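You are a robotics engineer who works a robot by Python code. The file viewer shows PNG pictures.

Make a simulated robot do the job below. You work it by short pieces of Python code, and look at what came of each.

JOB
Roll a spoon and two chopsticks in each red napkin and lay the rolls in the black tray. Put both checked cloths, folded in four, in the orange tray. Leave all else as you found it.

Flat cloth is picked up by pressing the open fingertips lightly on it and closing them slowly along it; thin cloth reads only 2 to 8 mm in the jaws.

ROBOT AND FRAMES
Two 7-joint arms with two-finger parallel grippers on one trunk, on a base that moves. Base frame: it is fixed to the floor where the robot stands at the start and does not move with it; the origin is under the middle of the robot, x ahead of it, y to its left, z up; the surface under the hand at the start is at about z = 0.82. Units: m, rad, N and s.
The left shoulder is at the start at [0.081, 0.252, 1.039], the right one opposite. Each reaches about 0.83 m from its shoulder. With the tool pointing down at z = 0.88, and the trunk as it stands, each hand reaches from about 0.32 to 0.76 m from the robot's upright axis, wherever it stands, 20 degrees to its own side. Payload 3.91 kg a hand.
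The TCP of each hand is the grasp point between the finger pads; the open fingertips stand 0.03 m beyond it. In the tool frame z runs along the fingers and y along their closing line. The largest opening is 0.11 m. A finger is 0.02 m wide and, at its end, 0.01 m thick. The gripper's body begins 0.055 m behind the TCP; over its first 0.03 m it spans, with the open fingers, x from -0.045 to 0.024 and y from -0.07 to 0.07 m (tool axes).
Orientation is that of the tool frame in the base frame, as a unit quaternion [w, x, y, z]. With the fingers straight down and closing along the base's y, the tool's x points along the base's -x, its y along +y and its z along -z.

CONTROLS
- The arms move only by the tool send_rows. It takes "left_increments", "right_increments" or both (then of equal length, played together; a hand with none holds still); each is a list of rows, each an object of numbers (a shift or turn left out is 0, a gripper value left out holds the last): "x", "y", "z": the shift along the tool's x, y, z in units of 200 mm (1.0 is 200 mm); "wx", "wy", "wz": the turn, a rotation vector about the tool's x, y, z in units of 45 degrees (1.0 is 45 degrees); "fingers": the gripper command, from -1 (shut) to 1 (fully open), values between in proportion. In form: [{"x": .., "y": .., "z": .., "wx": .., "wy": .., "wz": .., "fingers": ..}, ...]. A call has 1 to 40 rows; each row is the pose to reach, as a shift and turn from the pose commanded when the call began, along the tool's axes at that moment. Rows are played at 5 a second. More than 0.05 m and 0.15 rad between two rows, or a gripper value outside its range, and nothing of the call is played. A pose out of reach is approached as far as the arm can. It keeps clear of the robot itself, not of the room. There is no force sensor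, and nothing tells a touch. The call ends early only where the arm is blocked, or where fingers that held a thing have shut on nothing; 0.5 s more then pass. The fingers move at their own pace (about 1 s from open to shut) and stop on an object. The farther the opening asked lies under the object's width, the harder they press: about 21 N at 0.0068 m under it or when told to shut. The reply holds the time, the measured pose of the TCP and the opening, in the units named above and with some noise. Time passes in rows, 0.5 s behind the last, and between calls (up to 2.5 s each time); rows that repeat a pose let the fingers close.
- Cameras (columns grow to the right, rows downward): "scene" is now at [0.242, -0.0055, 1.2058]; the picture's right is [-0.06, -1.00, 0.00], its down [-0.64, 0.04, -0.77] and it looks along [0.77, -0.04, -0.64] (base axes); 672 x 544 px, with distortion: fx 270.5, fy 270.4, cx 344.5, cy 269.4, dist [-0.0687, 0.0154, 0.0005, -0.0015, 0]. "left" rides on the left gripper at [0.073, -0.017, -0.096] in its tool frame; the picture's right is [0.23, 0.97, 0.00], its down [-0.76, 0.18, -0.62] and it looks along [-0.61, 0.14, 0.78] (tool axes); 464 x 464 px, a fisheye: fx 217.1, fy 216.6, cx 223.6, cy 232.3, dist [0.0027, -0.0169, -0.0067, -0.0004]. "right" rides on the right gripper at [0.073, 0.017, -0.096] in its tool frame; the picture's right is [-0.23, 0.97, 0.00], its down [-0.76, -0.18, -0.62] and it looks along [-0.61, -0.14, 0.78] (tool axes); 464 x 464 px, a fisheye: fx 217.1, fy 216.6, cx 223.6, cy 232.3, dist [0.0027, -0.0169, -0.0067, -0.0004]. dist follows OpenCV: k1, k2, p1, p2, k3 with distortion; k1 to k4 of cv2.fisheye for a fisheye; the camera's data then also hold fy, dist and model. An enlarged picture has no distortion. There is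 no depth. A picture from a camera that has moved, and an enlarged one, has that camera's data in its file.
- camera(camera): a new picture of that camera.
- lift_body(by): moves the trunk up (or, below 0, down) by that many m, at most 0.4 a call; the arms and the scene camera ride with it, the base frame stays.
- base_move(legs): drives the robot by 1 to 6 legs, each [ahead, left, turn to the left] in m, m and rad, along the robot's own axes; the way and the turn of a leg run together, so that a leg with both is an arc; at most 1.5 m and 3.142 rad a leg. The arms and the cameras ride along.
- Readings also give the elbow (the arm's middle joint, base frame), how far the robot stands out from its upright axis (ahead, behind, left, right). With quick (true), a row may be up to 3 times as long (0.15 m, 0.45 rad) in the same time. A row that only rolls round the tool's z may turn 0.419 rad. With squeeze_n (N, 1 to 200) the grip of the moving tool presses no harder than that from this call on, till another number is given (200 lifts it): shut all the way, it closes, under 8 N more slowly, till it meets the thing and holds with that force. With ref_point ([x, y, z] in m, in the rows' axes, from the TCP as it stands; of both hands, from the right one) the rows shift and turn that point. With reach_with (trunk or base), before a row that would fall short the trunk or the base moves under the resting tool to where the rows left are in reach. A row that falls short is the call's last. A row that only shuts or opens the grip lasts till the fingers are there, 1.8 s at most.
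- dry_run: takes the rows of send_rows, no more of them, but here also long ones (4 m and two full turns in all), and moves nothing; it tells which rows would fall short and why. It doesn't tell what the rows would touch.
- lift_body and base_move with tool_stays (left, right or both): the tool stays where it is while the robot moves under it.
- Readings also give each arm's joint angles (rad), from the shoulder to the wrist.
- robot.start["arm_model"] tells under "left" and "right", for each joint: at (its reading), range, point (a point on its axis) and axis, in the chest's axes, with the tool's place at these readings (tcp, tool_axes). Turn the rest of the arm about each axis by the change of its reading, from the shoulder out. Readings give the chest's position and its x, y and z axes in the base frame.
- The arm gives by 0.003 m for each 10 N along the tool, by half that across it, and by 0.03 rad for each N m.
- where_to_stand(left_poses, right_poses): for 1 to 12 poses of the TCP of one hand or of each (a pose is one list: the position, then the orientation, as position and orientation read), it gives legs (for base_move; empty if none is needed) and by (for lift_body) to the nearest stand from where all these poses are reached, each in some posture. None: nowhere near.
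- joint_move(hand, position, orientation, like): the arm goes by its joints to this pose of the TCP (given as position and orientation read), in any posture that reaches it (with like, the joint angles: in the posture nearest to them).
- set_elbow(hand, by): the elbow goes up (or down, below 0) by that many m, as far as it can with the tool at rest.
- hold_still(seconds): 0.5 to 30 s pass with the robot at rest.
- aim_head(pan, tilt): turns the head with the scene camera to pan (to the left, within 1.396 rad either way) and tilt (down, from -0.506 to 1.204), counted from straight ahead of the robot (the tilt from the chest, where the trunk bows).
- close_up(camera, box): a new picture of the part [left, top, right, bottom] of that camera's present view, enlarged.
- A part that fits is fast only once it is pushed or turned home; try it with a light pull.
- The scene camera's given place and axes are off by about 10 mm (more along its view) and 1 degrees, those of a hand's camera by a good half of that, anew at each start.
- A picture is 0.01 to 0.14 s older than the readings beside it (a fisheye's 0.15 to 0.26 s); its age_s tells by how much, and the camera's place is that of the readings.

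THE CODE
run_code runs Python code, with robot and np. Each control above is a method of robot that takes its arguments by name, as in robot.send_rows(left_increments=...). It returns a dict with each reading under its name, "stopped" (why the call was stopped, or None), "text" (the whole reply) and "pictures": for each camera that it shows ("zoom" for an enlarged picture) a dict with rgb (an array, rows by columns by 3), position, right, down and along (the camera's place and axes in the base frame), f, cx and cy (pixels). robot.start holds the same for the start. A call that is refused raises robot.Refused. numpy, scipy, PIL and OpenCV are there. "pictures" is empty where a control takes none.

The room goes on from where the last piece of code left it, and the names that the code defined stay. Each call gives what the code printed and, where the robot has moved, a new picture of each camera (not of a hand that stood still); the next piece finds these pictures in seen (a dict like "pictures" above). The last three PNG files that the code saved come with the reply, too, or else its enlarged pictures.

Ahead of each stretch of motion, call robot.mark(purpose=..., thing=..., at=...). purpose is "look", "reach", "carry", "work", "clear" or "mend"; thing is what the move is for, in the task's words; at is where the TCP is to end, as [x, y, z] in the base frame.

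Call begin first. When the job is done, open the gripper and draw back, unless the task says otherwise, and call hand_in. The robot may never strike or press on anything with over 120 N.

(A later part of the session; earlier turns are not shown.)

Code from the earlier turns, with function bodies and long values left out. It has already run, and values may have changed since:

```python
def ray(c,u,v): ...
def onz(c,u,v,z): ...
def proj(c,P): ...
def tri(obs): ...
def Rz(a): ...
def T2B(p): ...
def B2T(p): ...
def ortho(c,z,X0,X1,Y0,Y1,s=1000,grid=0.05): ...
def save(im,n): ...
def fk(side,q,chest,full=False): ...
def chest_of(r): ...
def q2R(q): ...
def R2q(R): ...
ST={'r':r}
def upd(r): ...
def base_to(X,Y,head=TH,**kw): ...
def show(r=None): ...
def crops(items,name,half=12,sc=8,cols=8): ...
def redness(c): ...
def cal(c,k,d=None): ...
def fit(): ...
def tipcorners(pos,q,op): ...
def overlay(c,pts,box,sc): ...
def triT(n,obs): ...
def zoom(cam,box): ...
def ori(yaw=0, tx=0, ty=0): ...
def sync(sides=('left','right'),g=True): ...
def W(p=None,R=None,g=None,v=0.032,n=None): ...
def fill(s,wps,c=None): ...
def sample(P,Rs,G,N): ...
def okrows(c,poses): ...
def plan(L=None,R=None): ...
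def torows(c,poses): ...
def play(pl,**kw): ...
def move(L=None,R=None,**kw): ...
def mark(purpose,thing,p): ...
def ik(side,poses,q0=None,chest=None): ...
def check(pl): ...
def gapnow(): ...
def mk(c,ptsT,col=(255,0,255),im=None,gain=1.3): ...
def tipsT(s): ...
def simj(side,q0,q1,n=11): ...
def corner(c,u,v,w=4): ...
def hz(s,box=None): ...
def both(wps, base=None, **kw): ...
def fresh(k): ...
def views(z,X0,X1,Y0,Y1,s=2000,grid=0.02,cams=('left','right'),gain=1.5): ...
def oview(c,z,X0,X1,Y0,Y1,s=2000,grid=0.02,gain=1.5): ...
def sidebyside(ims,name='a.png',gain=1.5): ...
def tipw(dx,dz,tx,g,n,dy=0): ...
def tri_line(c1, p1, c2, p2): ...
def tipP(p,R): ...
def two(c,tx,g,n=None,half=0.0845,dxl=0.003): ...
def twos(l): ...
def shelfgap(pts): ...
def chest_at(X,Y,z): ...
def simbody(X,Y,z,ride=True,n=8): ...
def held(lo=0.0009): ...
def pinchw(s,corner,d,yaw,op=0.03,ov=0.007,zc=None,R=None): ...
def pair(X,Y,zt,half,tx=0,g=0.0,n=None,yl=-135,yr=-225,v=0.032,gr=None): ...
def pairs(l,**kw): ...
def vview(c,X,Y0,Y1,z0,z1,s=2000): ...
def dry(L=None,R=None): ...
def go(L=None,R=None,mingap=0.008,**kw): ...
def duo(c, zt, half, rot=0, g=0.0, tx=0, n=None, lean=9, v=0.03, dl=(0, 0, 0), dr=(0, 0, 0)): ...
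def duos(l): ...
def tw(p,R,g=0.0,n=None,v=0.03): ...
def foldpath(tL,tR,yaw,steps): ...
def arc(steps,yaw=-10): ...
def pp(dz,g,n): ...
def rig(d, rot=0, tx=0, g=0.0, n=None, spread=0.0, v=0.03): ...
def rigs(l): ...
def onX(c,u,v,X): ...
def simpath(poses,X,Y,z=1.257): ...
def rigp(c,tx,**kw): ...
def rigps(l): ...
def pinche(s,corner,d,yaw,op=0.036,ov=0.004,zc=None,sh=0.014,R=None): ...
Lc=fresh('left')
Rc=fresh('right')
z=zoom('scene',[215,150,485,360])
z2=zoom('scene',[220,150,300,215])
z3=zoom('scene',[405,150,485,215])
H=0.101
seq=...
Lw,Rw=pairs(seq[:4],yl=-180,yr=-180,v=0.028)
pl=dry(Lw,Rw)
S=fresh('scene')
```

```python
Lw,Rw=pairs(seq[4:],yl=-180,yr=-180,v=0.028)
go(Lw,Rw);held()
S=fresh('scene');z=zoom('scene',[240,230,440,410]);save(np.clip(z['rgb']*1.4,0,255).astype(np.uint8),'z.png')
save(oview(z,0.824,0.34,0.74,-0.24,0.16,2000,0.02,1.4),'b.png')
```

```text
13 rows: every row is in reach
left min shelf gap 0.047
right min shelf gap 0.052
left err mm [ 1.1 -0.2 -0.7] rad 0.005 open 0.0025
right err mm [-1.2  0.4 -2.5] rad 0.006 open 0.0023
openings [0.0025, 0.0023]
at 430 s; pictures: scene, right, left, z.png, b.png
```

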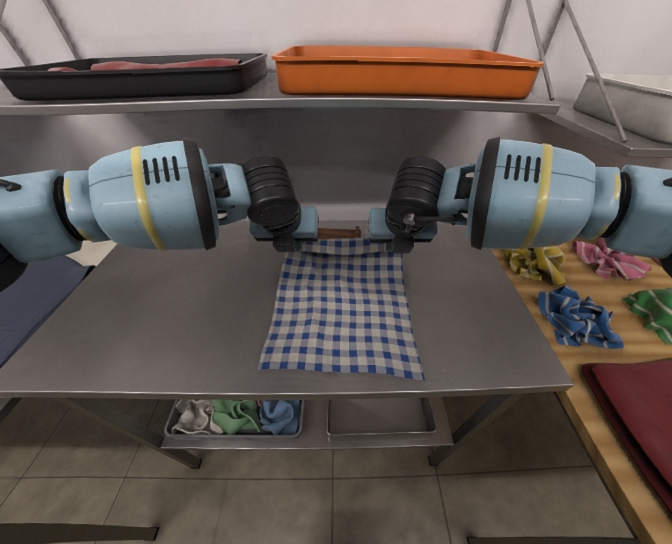

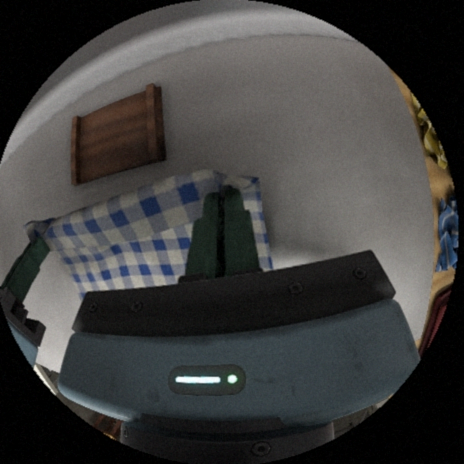

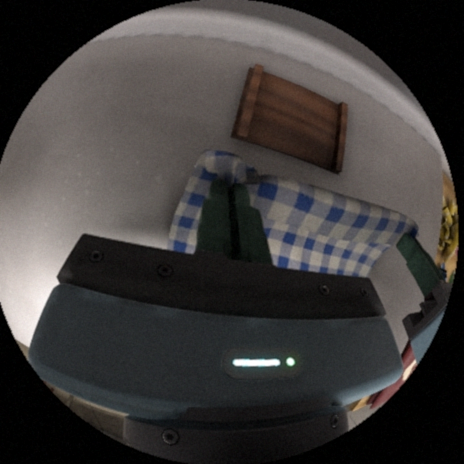

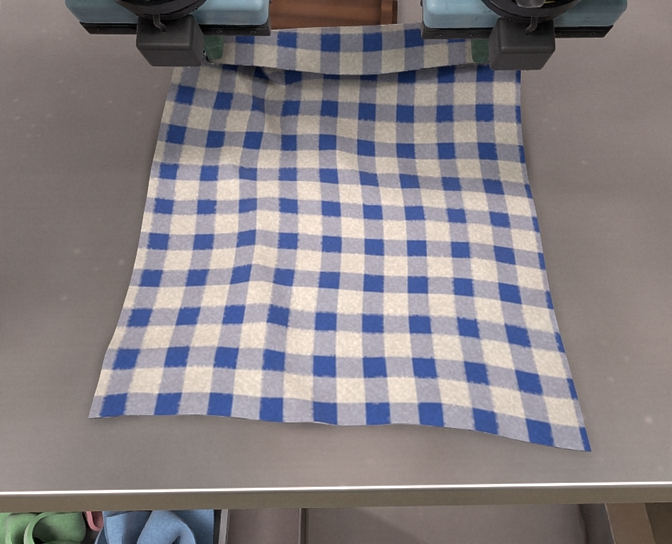

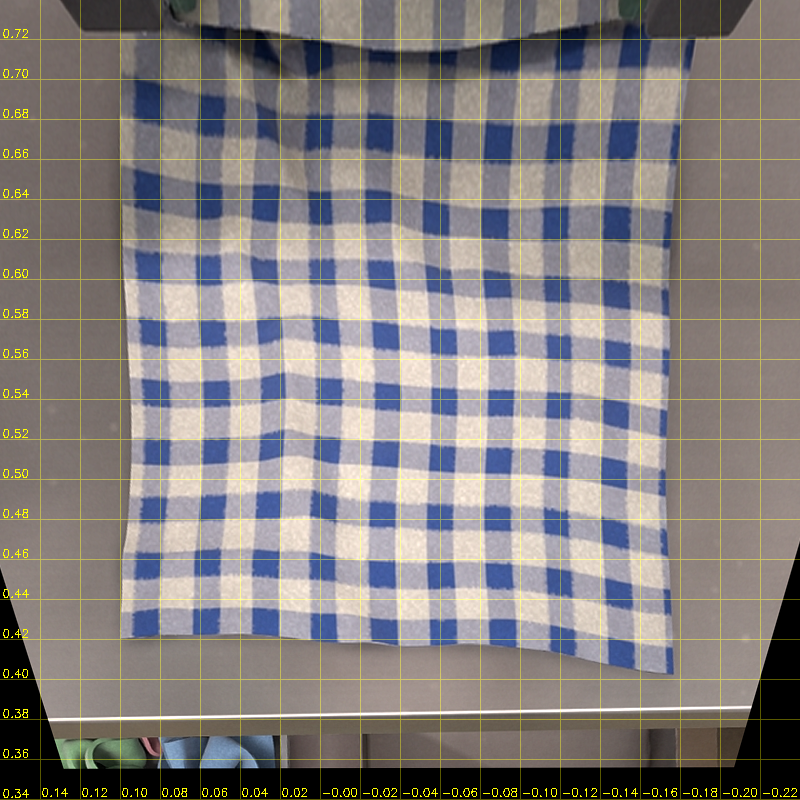

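```python
def pb(X,h,tx,g=0.0,n=None,half=0.102,yc=-0.034,sk=0.005):
    yw=-180-np.degrees(sk/0.102)
    R=ori(yw,tx)
    return tw([X+0.003+sk,yc+half,0.824+h],R,g,n=n),tw([X-0.003-sk,yc-half,0.8225+h],R,g,n=n)
def pbs(l,**kw):
    z=[pb(*a,**kw) for a in l];return [a for a,b in z],[b for a,b in z]
Lw,Rw=pbs([(0.62,0.105,24,0.0,2),(0.565,0.112,15,0.0,2),(0.515,0.092,7,0.0,2),(0.482,0.06,1,0.0,2),(0.466,0.028,0,0.0,2)])
mark('work','blue checked cloth',[0.44,-0.136,0.856])
go(Lw,Rw);held()
S=fresh('scene');z=zoom('scene',[240,260,440,410]);save(np.clip(z['rgb']*1.4,0,255).astype(np.uint8),'z.png')
Lc=fresh('left');Rc=fresh('right')
sidebyside([oview(c,0.826,0.36,0.64,-0.22,0.14,1700,0.02,1.0) for c in (z,Lc,Rc)],'b.png',1.5)
```

```text
10 rows: every row is in reach
left min shelf gap 0.034
right min shelf gap 0.047
left err mm [ 0.2 -0.2 -0.8] rad 0.005 open 0.0025
right err mm [-1.8  0.8 -1.4] rad 0.009 open 0.0023
openings [0.0025, 0.0023]
at 432 s; pictures: scene, right, left, z.png, b.png
```

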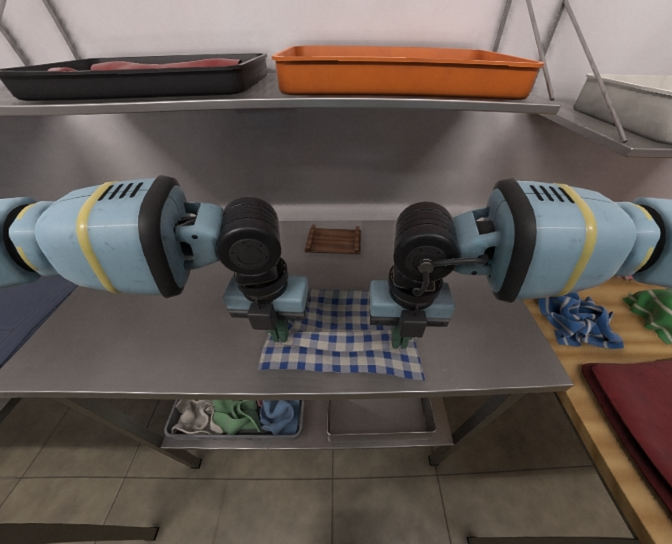

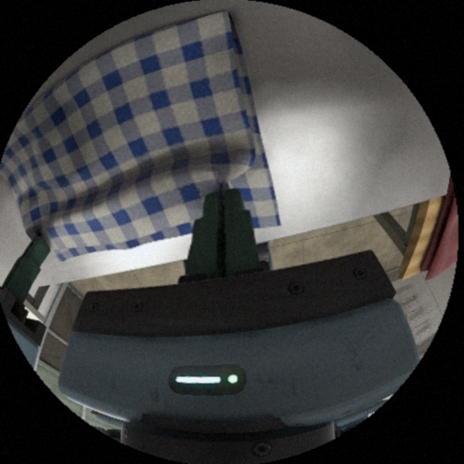

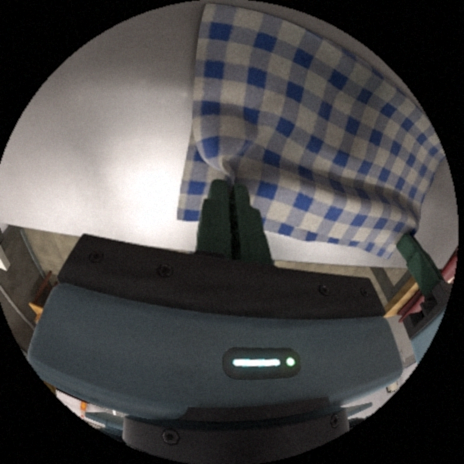

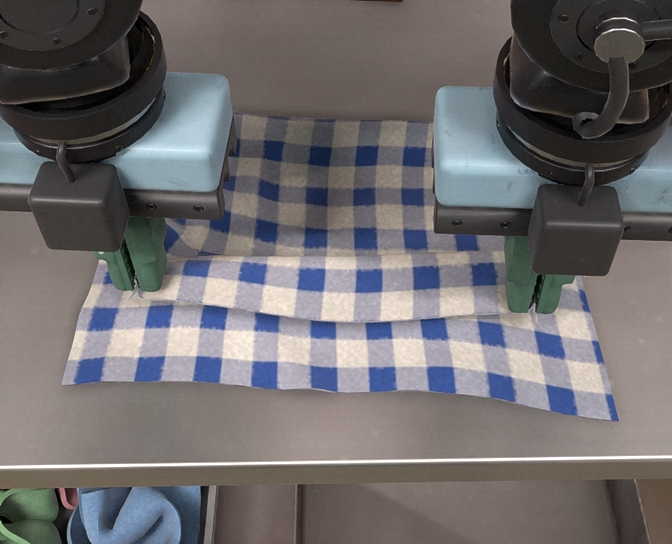

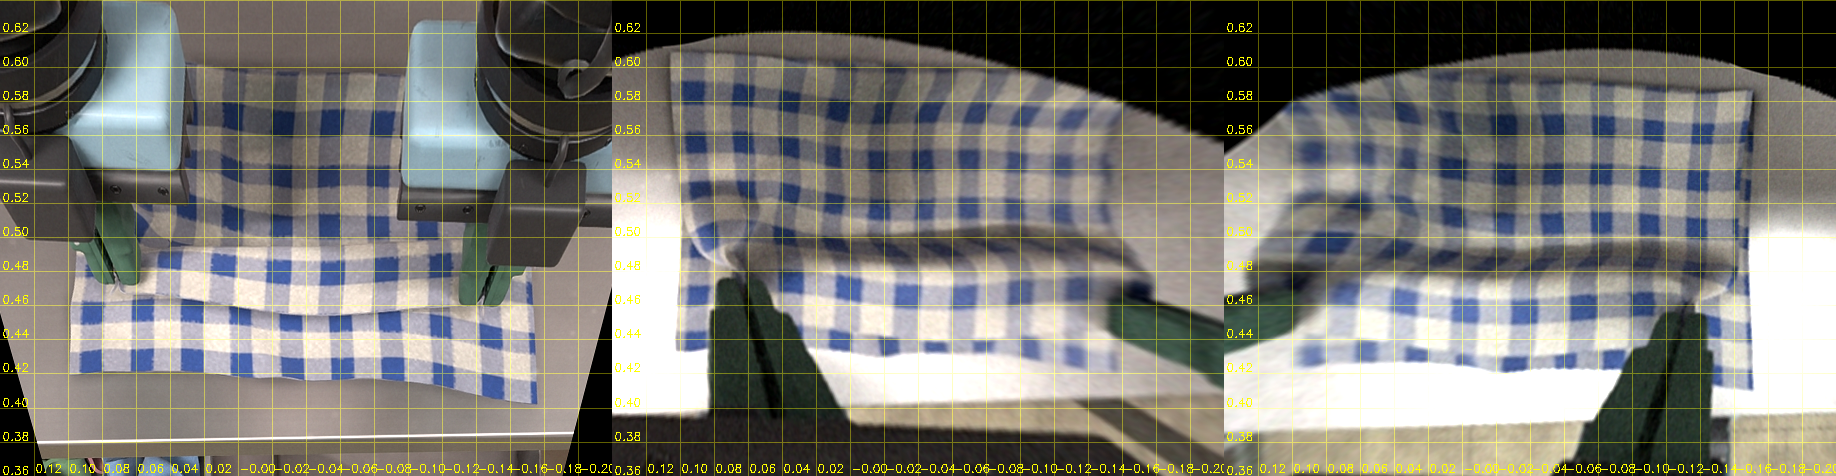

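```python
Lw,Rw=pbs([(0.455,0.015,0,0.0,1),(0.447,0.004,0,0.0,2)],yc=-0.037,sk=0.006)
go(Lw,Rw);held()
S=fresh('scene');z=zoom('scene',[240,270,440,410]);save(np.clip(z['rgb']*1.4,0,255).astype(np.uint8),'z.png')
Lc=fresh('left');Rc=fresh('right')
sidebyside([oview(c,0.826,0.36,0.64,-0.22,0.14,1700,0.02,1.0) for c in (z,Lc,Rc)],'b.png',1.5)
```

```text
3 rows: every row is in reach
left min shelf gap 0.131
right min shelf gap 0.115
left err mm [ 0.2 -1.1 -0.8] rad 0.009 open 0.0025
right err mm [-1.5  0.7 -0.6] rad 0.007 open 0.0023
openings [0.0025, 0.0023]
at 433 s; pictures: scene, right, left, z.png, b.png
```

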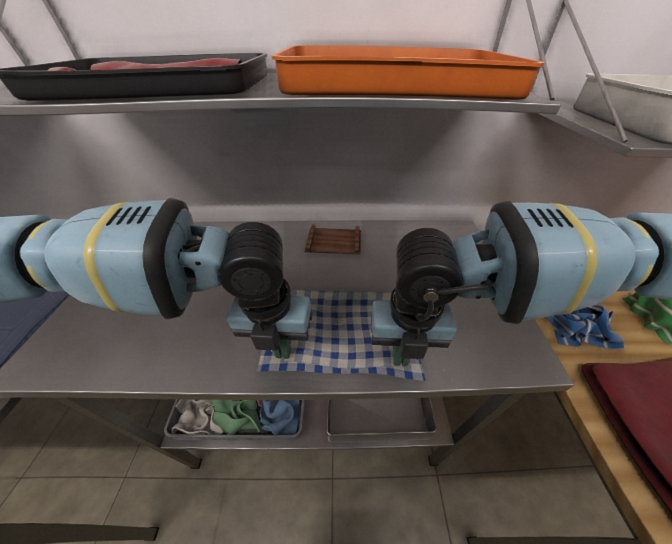

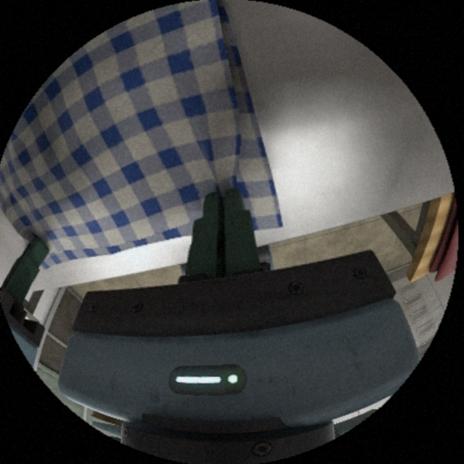

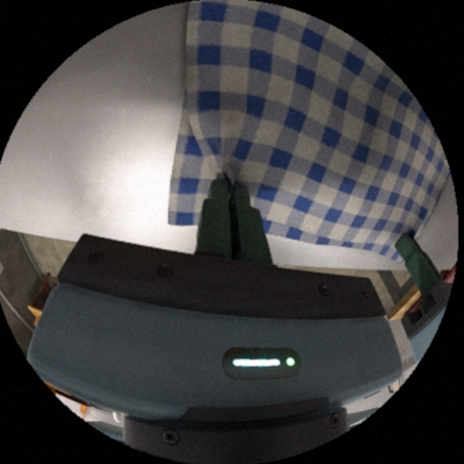

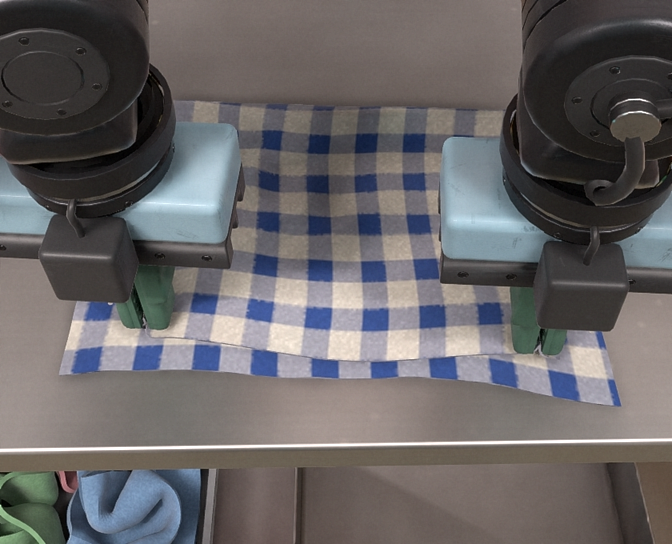

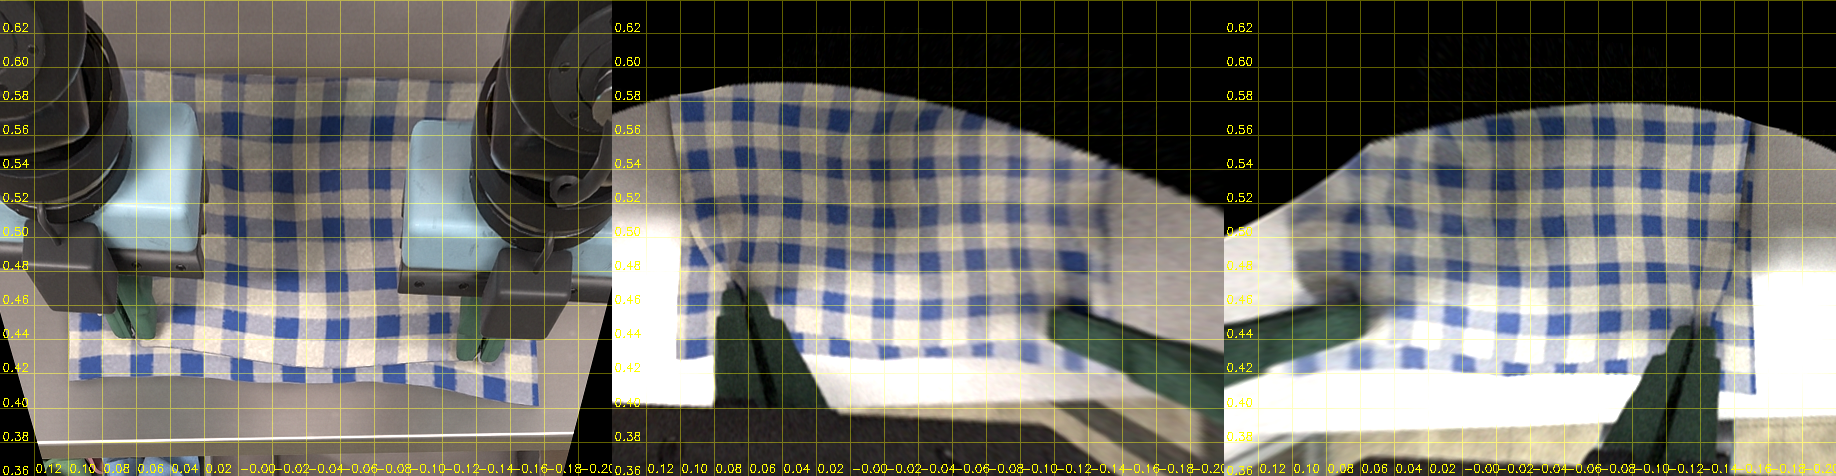

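```python
a=pb(0.447,0.0035,0,0.034,4,half=0.119,yc=-0.037,sk=0.007);b=pb(0.447,0.012,0,0.038,1,half=0.122,yc=-0.037,sk=0.007);c=pb(0.45,0.06,0,0.036,2,half=0.135,yc=-0.037,sk=0.007)
mark('clear','blue checked cloth',c[1]['p'])
go([a[0],b[0],c[0]],[a[1],b[1],c[1]])
S=fresh('scene');z=zoom('scene',[240,270,440,410]);save(np.clip(z['rgb']*1.4,0,255).astype(np.uint8),'z.png')
Lc=fresh('left');Rc=fresh('right')
sidebyside([oview(c,0.826,0.36,0.64,-0.22,0.14,1700,0.02,1.0) for c in (z,Lc,Rc)],'b.png',1.5)
```

```text
7 rows: every row is in reach
left min shelf gap 0.117
right min shelf gap 0.115
left err mm [-0.4  0.4 -1. ] rad 0.006 open 0.0353
right err mm [-1.6  0.5 -0.8] rad 0.006 open 0.0374
at 435 s; pictures: scene, right, left, z.png, b.png
```

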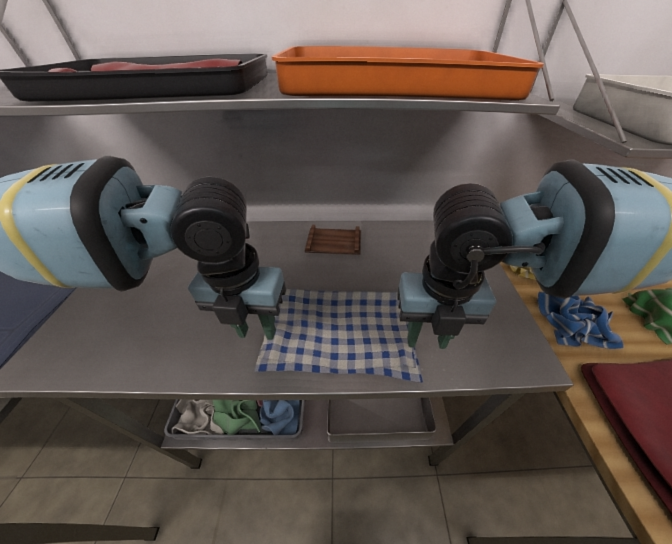

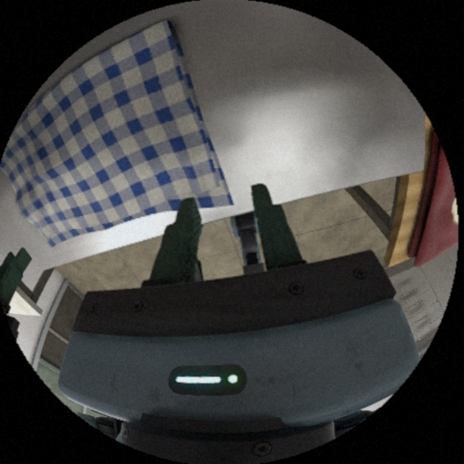

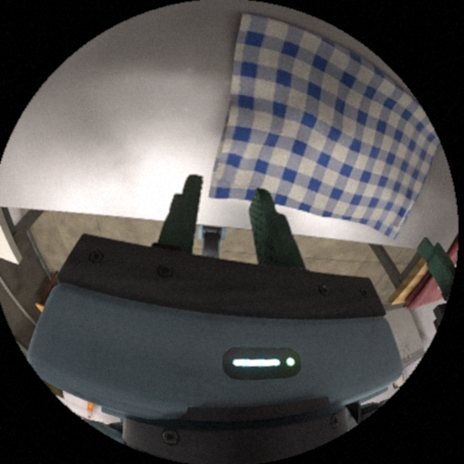

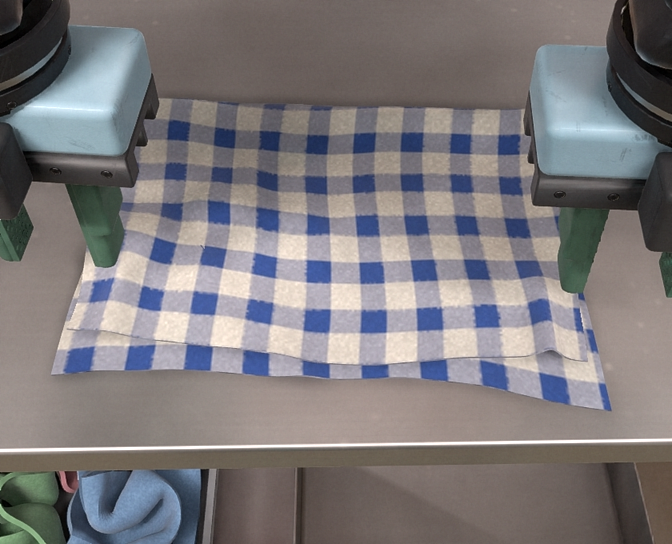

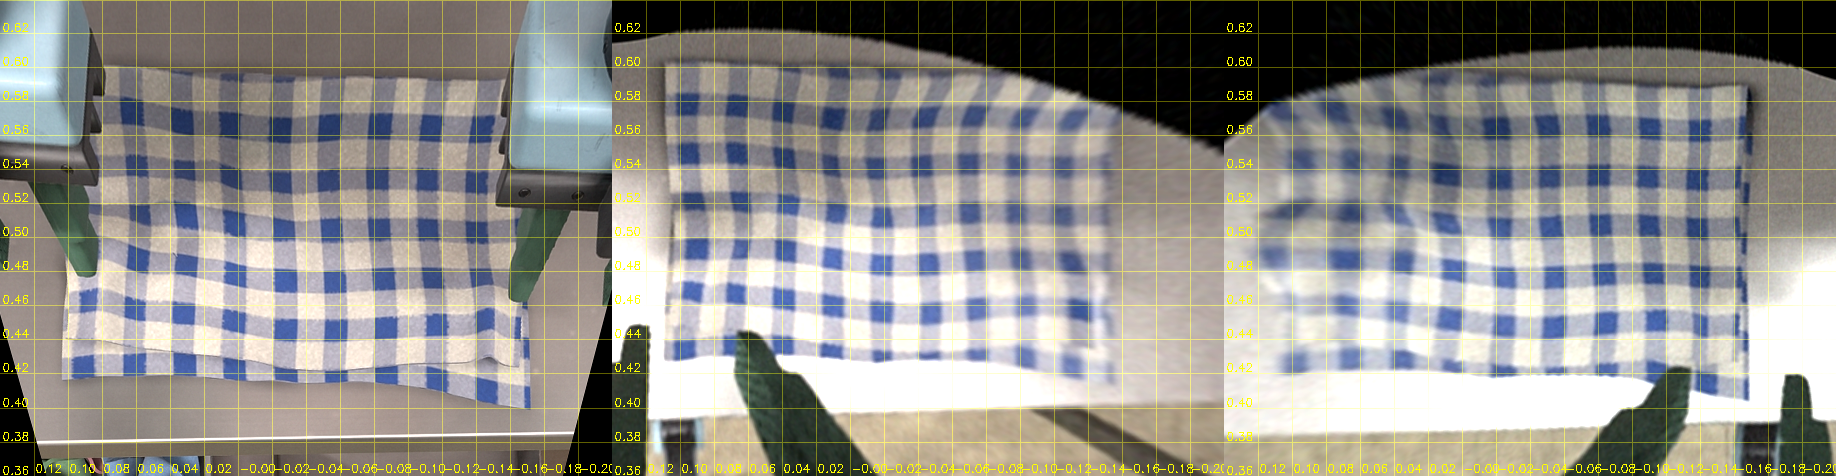

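```python
z=zoom('scene',[305,350,375,390]);zm=oview(z,0.825,0.395,0.455,-0.09,0.03,6000,0.005,1.3)
Rn=ori(-181);Rf=ori(-182,-4)
Lw=[W([0.55,0.085,0.90],ori(-182,-2),0.036,n=3),tw([0.587,0.02,0.862],Rf,0.036,n=3),tw([0.588,-0.029,0.856],Rf,0.036,n=2)]
Rw=[W([0.42,-0.14,0.90],Rn,0.036,n=3),W([0.413,-0.07,0.885],Rn,0.036,n=3),W([0.413,-0.031,0.872],Rn,0.036,n=2)]
mark('reach','blue checked cloth',[0.414,-0.031,0.852])
go(Lw,Rw)
zl=hz('left',[140,100,330,260]);zr=hz('right',[130,110,320,270])
sidebyside([zl['rgb'],oview(zl,0.828,0.54,0.64,-0.08,0.02,4500,0.01,1.0),zr['rgb'],oview(zr,0.824,0.38,0.48,-0.08,0.02,4500,0.01,1.0)],'b.png',1.5)
save(zm,'a.png')
```

```text
8 rows: every row is in reach
left min shelf gap 0.028
right min shelf gap 0.118
left err mm [ 0.9 -0.4 -1.4] rad 0.003 open 0.0353
right err mm [-1.7  1.2 -0.7] rad 0.013 open 0.0374
at 437 s; pictures: scene, right, left, b.png, a.png
```

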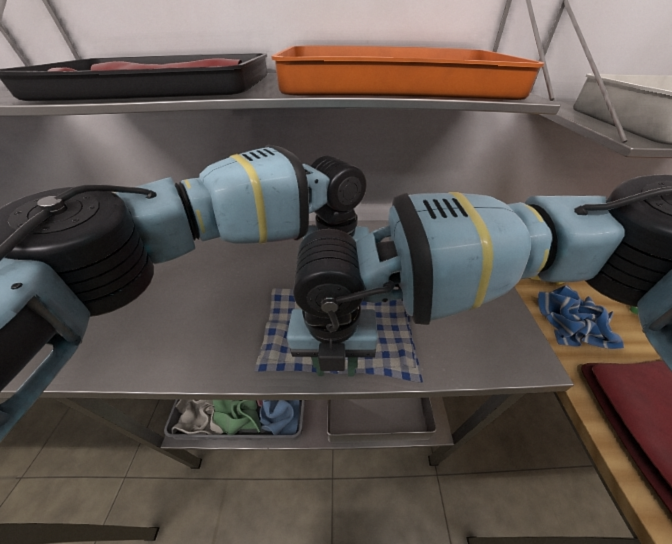

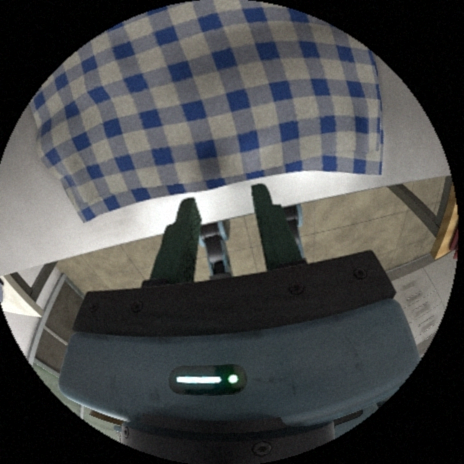

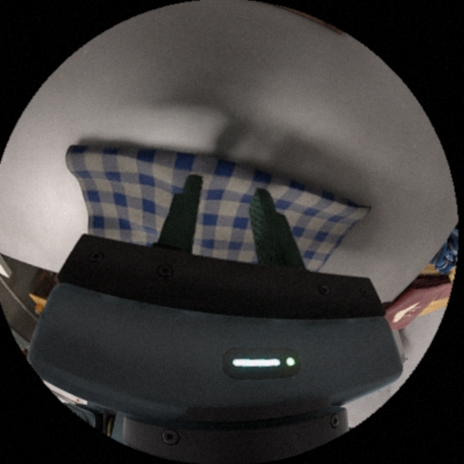

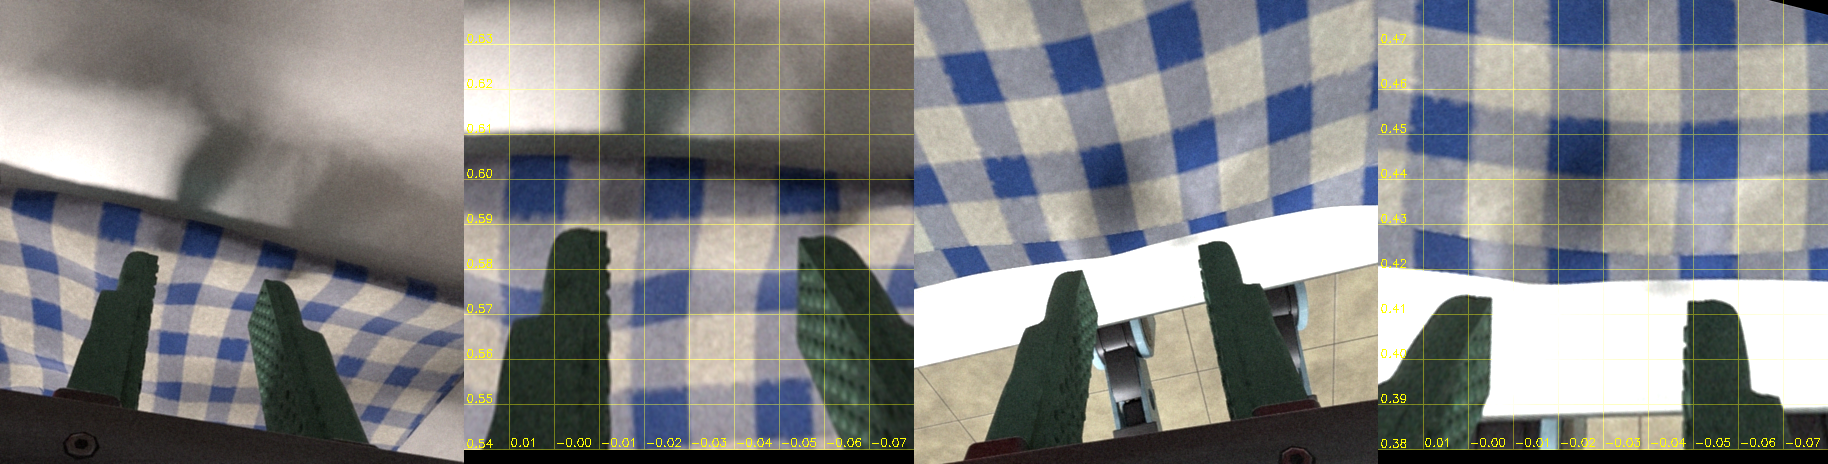

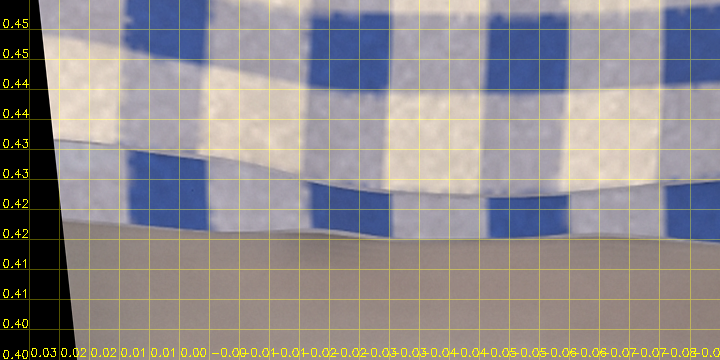

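```python
N0=np.array([0.4142,-0.0315,0.8225]);F0=np.array([0.594,-0.030,0.826]);m=(N0+F0)/2
Lw,Rw=rigs([((0,0,0.008),0,0,0.036,2),((0,0,-0.002),0,0,0.036,2),((0,0,-0.0018),0,0,0.0,7),((0,0,-0.0018),0,0,0.0,1)])
go(Lw,Rw)
if held():
    mark('work','blue checked cloth',[0.49,-0.22,1.07])
    Lw,Rw=rigs([((0,0,0.006),0,0,0.0,2),((-0.018,0,0.04),0,0,0.0,4,0.001)])
    go(Lw,Rw);held()
zl=hz('left',[110,90,360,280]);zr=hz('right',[100,70,350,270]);z=zoom('scene',[240,270,440,410])
sidebyside([zl['rgb'],zr['rgb'],z['rgb']],'b.png',1.4)
```

```text
12 rows: every row is in reach
left min shelf gap 0.044
right min shelf gap 0.125
left err mm [ 0.8 -0.5  2.8] rad 0.006 open 0.0081
right err mm [-1.8  0.9  2.4] rad 0.004 open 0.0011
openings [0.0081, 0.0011]
6 rows: every row is in reach
left min shelf gap 0.027
right min shelf gap 0.126
left err mm [ 0.7  0.2 -0.3] rad 0.004 open 0.0079
right err mm [-1.4  0.9 -0.7] rad 0.008 open 0.0011
openings [0.0079, 0.0011]
at 447 s; pictures: scene, right, left, b.png
```

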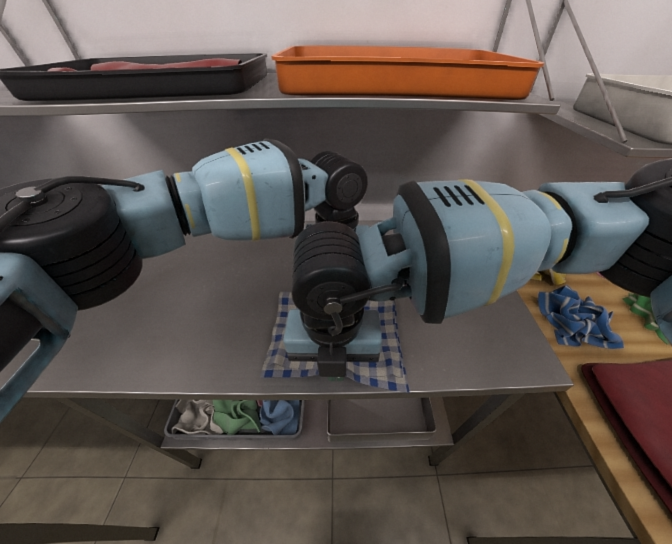

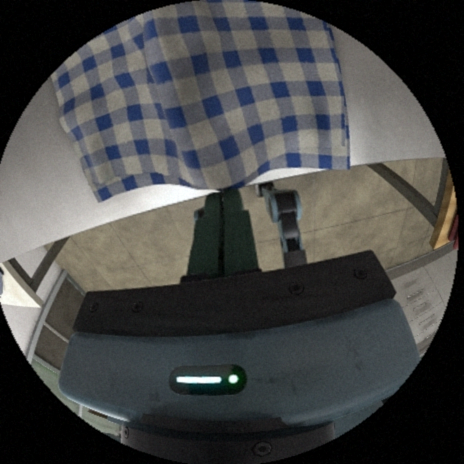

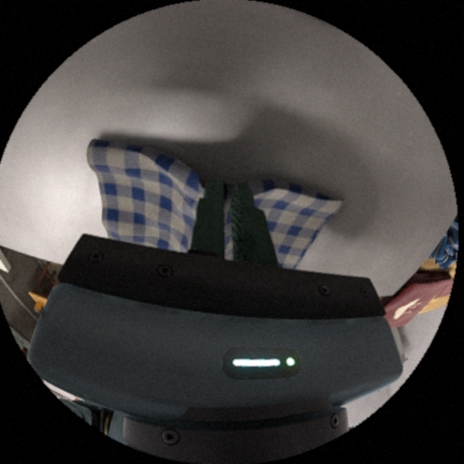

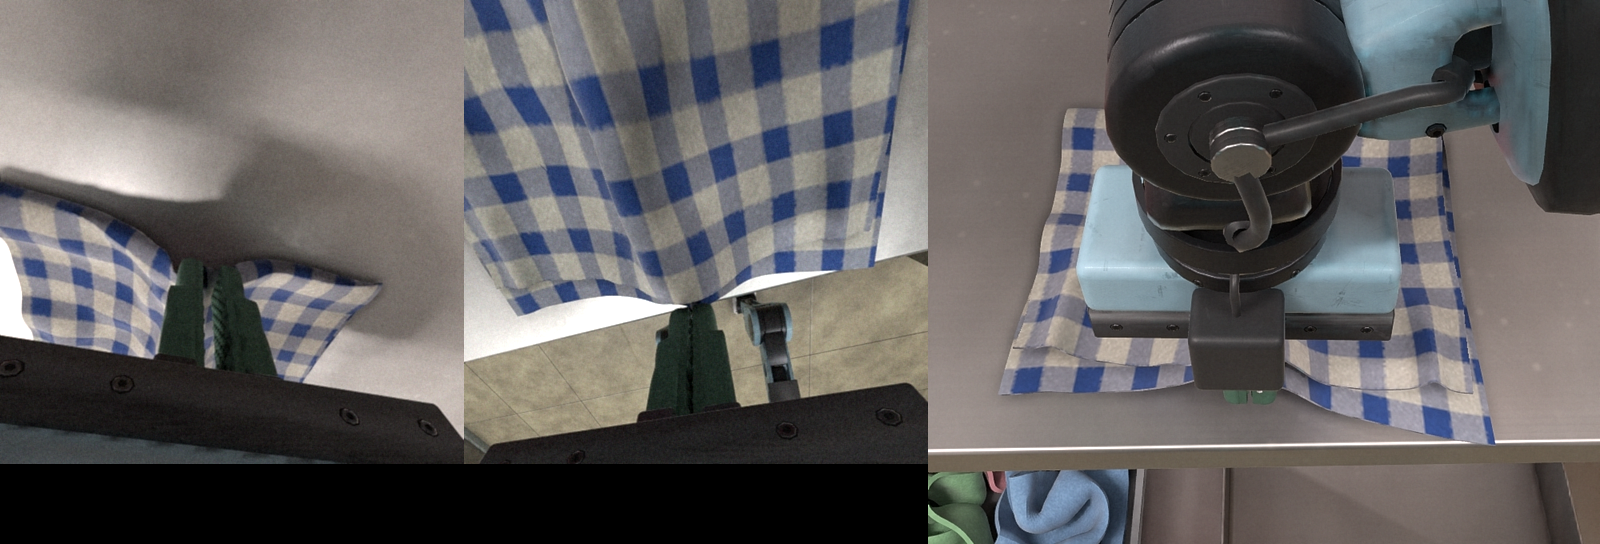

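```python
zr=hz('right',[185,160,265,230]);z=zoom('scene',[310,362,360,392])
sidebyside([zr['rgb'],z['rgb']],'b.png',1.9)
path=[((-0.042,0,0.068),2),((-0.058,0,0.105),5),((-0.062,0,0.165),25),((-0.04,-0.04,0.20),60),((-0.015,-0.09,0.22),91.5)]
Lw,Rw=rigs([(d,r,0,0.0,None,0.0,0.026) for d,r in path])
pl=dry(Lw,Rw)
print([round(float(shelfgap(x[2])),3) for x in ik('left',pl['left'])]);print([round(float(shelfgap(x[2])),3) for x in ik('right',pl['right'])])
print([x[2][5].round(2).tolist() for x in ik('right',pl['right'])][::2]);print(Lw[-1]['p'],Rw[-1]['p'])
```

```text
19 rows: every row is in reach
[0.021, 0.018, 0.016, 0.018, 0.021, 0.025, 0.031, 0.034, 0.037, 0.04, 0.043, 0.046, 0.05, 0.055, 0.06, 0.068, 0.076, 0.082, 0.086]
[0.126, 0.127, 0.128, 0.13, 0.13, 0.13, 0.131, 0.131, 0.132, 0.133, 0.135, 0.134, 0.133, 0.128, 0.122, 0.115, 0.102, 0.088, 0.079]
[[0.38, -0.03, 1.09], [0.36, -0.04, 1.13], [0.36, -0.04, 1.16], [0.36, -0.06, 1.2], [0.37, -0.08, 1.22], [0.38, -0.11, 1.23], [0.41, -0.14, 1.24], [0.43, -0.16, 1.25], [0.47, -0.19, 1.26], [0.49, -0.21, 1.26]]
[ 0.4859 -0.0288  1.0759] [ 0.4922 -0.2106  1.0725]
at 447 s; pictures: scene, b.png
```

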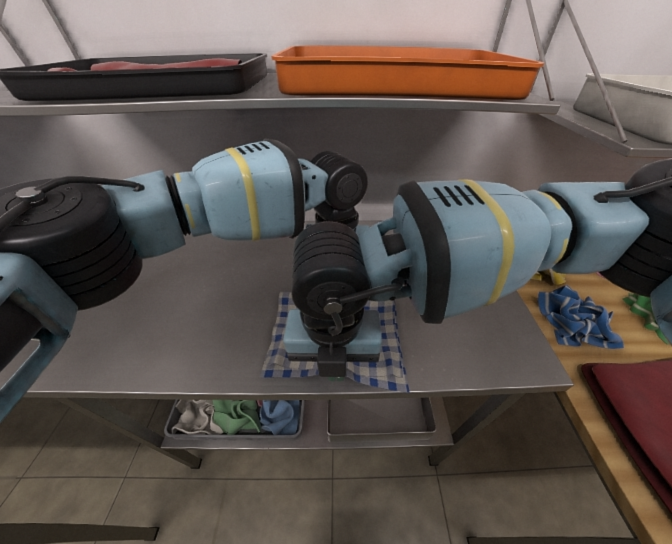

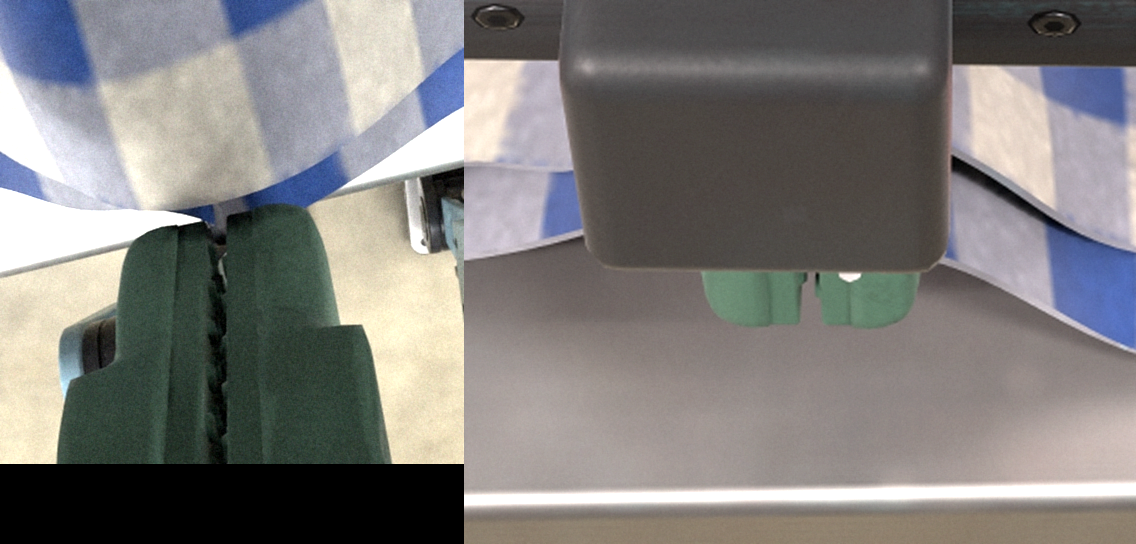

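```python
sp=[-0.001,-0.002,-0.003,-0.003,-0.003]
Lw,Rw=rigs([(d,r,0,0.0,None,s,0.026) for (d,r),s in zip(path,sp)])
mark('work','blue checked cloth',Rw[-1]['p'])
go(Lw,Rw);show();held()
S=fresh('scene');z=zoom('scene',[310,190,510,340]);save(np.clip(z['rgb']*1.3,0,255).astype(np.uint8),'z.png')
```

```text
19 rows: every row is in reach
left min shelf gap 0.016
right min shelf gap 0.079
left err mm [-0.1 -0.  -0.9] rad 0.005 open 0.002
right err mm [-0.5 -0.  -1.5] rad 0.010 open 0.0011
t 451.5 base [-0.0038 -0.0385] head 0.002 chest [ 0.0536 -0.0404  1.1002] trunk [-0.354, 0.161]
left [ 0.4859 -0.0303  1.075 ] z [ 0.01 -0.07 -1.  ] y [ 1.   -0.01  0.01] open 0.002 elb [0.364 0.266 1.242] q [2.594, 0.251, -1.693, 1.527, 2.059, -1.531, -0.325]
right [ 0.4917 -0.2091  1.071 ] z [-0.01  0.   -1.  ] y [ 1.    0.01 -0.01] open 0.0011 elb [ 0.34  -0.467  1.186] q [2.44, 0.639, -1.508, 1.723, -1.248, 1.785, -0.452]
openings [0.002, 0.0011]
at 452 s; pictures: scene, right, left, z.png
```

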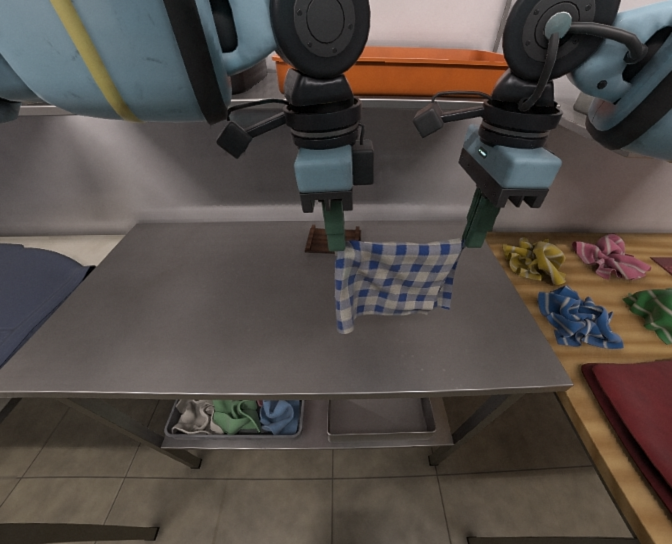

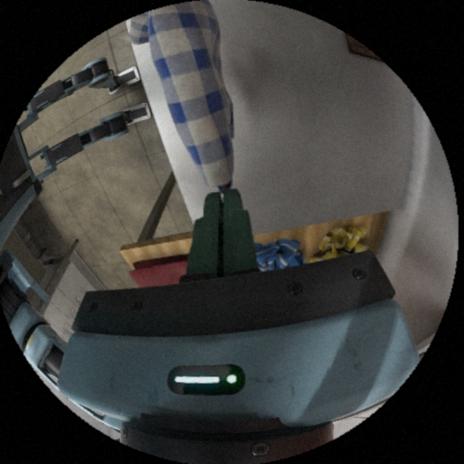

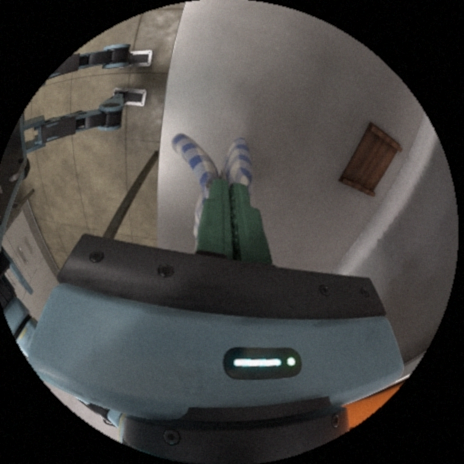

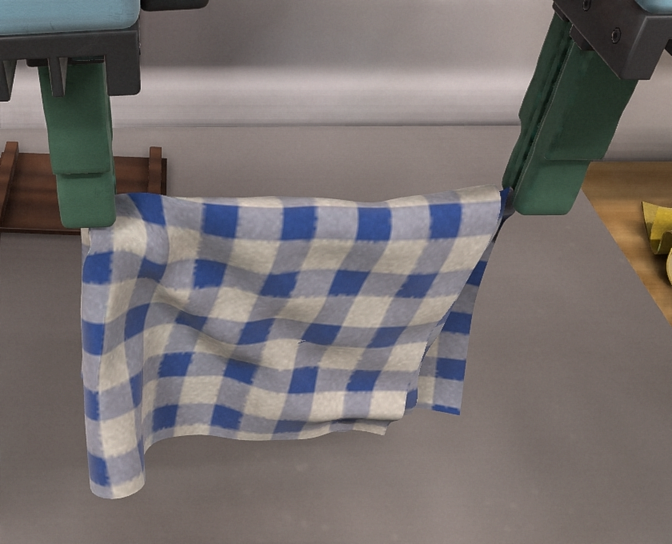

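```python
Lc=fresh('left');Rc=fresh('right')
zl=hz('left',[155,115,285,245]);zr=zoom('right',[115,0,255,200])
sidebyside([zl['rgb'],zr['rgb']],'b.png',1.5)
triT('near-left',[(z,115,497),(Lc,178,136)])
```

```text
near-left [ 0.4318 -0.0431  0.9161] [0.0033, 0.0033]
at 453 s; pictures: b.png
```

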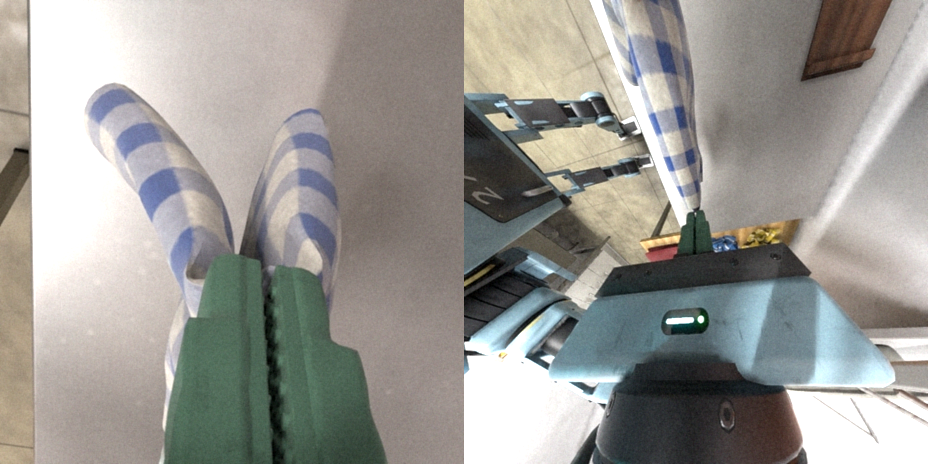

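```python
print({k:v for k,v in ST['r'].items() if 'stand' in k or 'out' in k})
print('leg foot R',B2T(onz(S,435,462,0)).round(3),'L',B2T(onz(S,195,465,0)).round(3))
print('wood corner',B2T(onz(S,556,392,0.80)).round(3),B2T(onz(S,660,540,0.80)).round(3))
def rigp(c,tx,spread=-0.003,**kw): return rig(np.array(c)-m,91.5,tx,spread=spread,**kw)
steps=[((0.68,-0.18,1.39),20),((0.82,-0.18,1.355),38),((0.846,-0.18,1.332),42),((0.785,-0.18,1.305),32),((0.73,-0.18,1.25),20),((0.682,-0.18,1.205),4)]
P={'left':[rigp(c,t)[0] for c,t in steps],'right':[rigp(c,t)[1] for c,t in steps]}
def simpath(poses,X,Y,z=1.257):
    for s,o in poses.items():
        res=ik(s,o,None,chest_at(X,Y,z))
        print(s,'err',[round(float(x[1]),3) for x in res],'gap',[round(float(shelfgap(x[2])),3) for x in res],'q4',[round(float(x[0][3]),2) for x in res])
for Y in(-0.07,-0.10): simpath(P,0.157,Y)
simbody(-0.004,-0.0385,1.256)
```

```text
{"left joints allow a turn about the tool's z of": [2.793, -3.491], "right joints allow a turn about the tool's z of": [3.665, -2.618], 'stands out': [0.55, 0.3, 0.37, 0.49]}
leg foot R [ 0.429 -0.407  0.   ] L [0.413 0.534 0.   ]
wood corner [ 0.388 -0.409  0.8  ] [ 0.208 -0.438  0.8  ]
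left err [0.0, 0.0, 0.0, 0.0, 0.0, 0.0] gap [0.21, 0.115, 0.098, 0.136, 0.135, 0.101] q4 [0.82, 0.45, 0.49, 0.84, 1.04, 1.04]
right err [0.0, 0.0, 0.0, 0.0, 0.0, 0.0] gap [0.203, 0.108, 0.091, 0.129, 0.13, 0.098] q4 [1.21, 0.99, 1.0, 1.21, 1.37, 1.37]
left err [0.0, 0.0, 0.0, 0.0, 0.0, 0.0] gap [0.21, 0.115, 0.098, 0.136, 0.135, 0.101] q4 [0.93, 0.65, 0.67, 0.95, 1.13, 1.13]
right err [0.0, 0.0, 0.0, 0.0, 0.0, 0.0] gap [0.203, 0.108, 0.091, 0.129, 0.13, 0.098] q4 [1.18, 0.96, 0.97, 1.19, 1.35, 1.35]
left gaps [0.086 0.093 0.103 0.111 0.12  0.132 0.145 0.16 ] q [ 2.22  0.14 -1.81  1.23  2.11 -1.53 -0.55] err 0.000 elbow [0.3  0.23 1.4 ]
right gaps [0.079 0.086 0.096 0.104 0.113 0.125 0.138 0.153] q [ 2.12  0.53 -1.66  1.44 -1.26  1.72 -0.66] err 0.000 elbow [ 0.29 -0.43  1.36]
at 453 s; pictures: none, as the robot has not moved
```

```python
mark('carry','blue checked cloth',[0.68,-0.27,1.42])
upd(robot.lift_body(by=0.153));sync()
def rigps(l):
    z=[rigp(a[0],a[1],g=a[2] if len(a)>2 else 0.0,n=a[3] if len(a)>3 else None) for a in l];return [a for a,b in z],[b for a,b in z]
if held(0.0005):
    Lw,Rw=rigps([((0.50,-0.13,1.30),10),((0.53,-0.14,1.395),20)])
    go(Lw,Rw)
    if held(0.0005):
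        base_to(0.157,-0.075);sync();show();held()
S=fresh('scene');Lc=fresh('left');Rc=fresh('right')
z=zoom('scene',[290,40,550,240]);save(z['rgb'],'z.png')
```

```text
openings [0.002, 0.0011]
8 rows: every row is in reach
left min shelf gap 0.171
right min shelf gap 0.164
left err mm [-2.2 -0.6  1.1] rad 0.006 open 0.002
right err mm [-2.6 -1.1  2. ] rad 0.004 open 0.0011
openings [0.002, 0.0011]
t 460.0 base [ 0.157  -0.0755] head -0.000 chest [ 0.1487 -0.0771  1.2568] trunk [-0.507, 0.008]
left [ 0.6739 -0.0869  1.4263] z [ 0.34 -0.07 -0.94] y [ 0.94 -0.01  0.34] open 0.002 elb [0.441 0.128 1.443] q [2.316, -0.051, -1.361, 0.777, 1.653, -1.822, -0.712]
right [ 0.6796 -0.2659  1.4267] z [ 0.35 -0.   -0.94] y [0.94 0.01 0.35] open 0.0011 elb [ 0.417 -0.442  1.447] q [2.388, 0.438, -1.56, 1.148, -1.374, 1.812, -0.843]
openings [0.002, 0.0011]
at 460 s; pictures: scene, right, left, z.png
```

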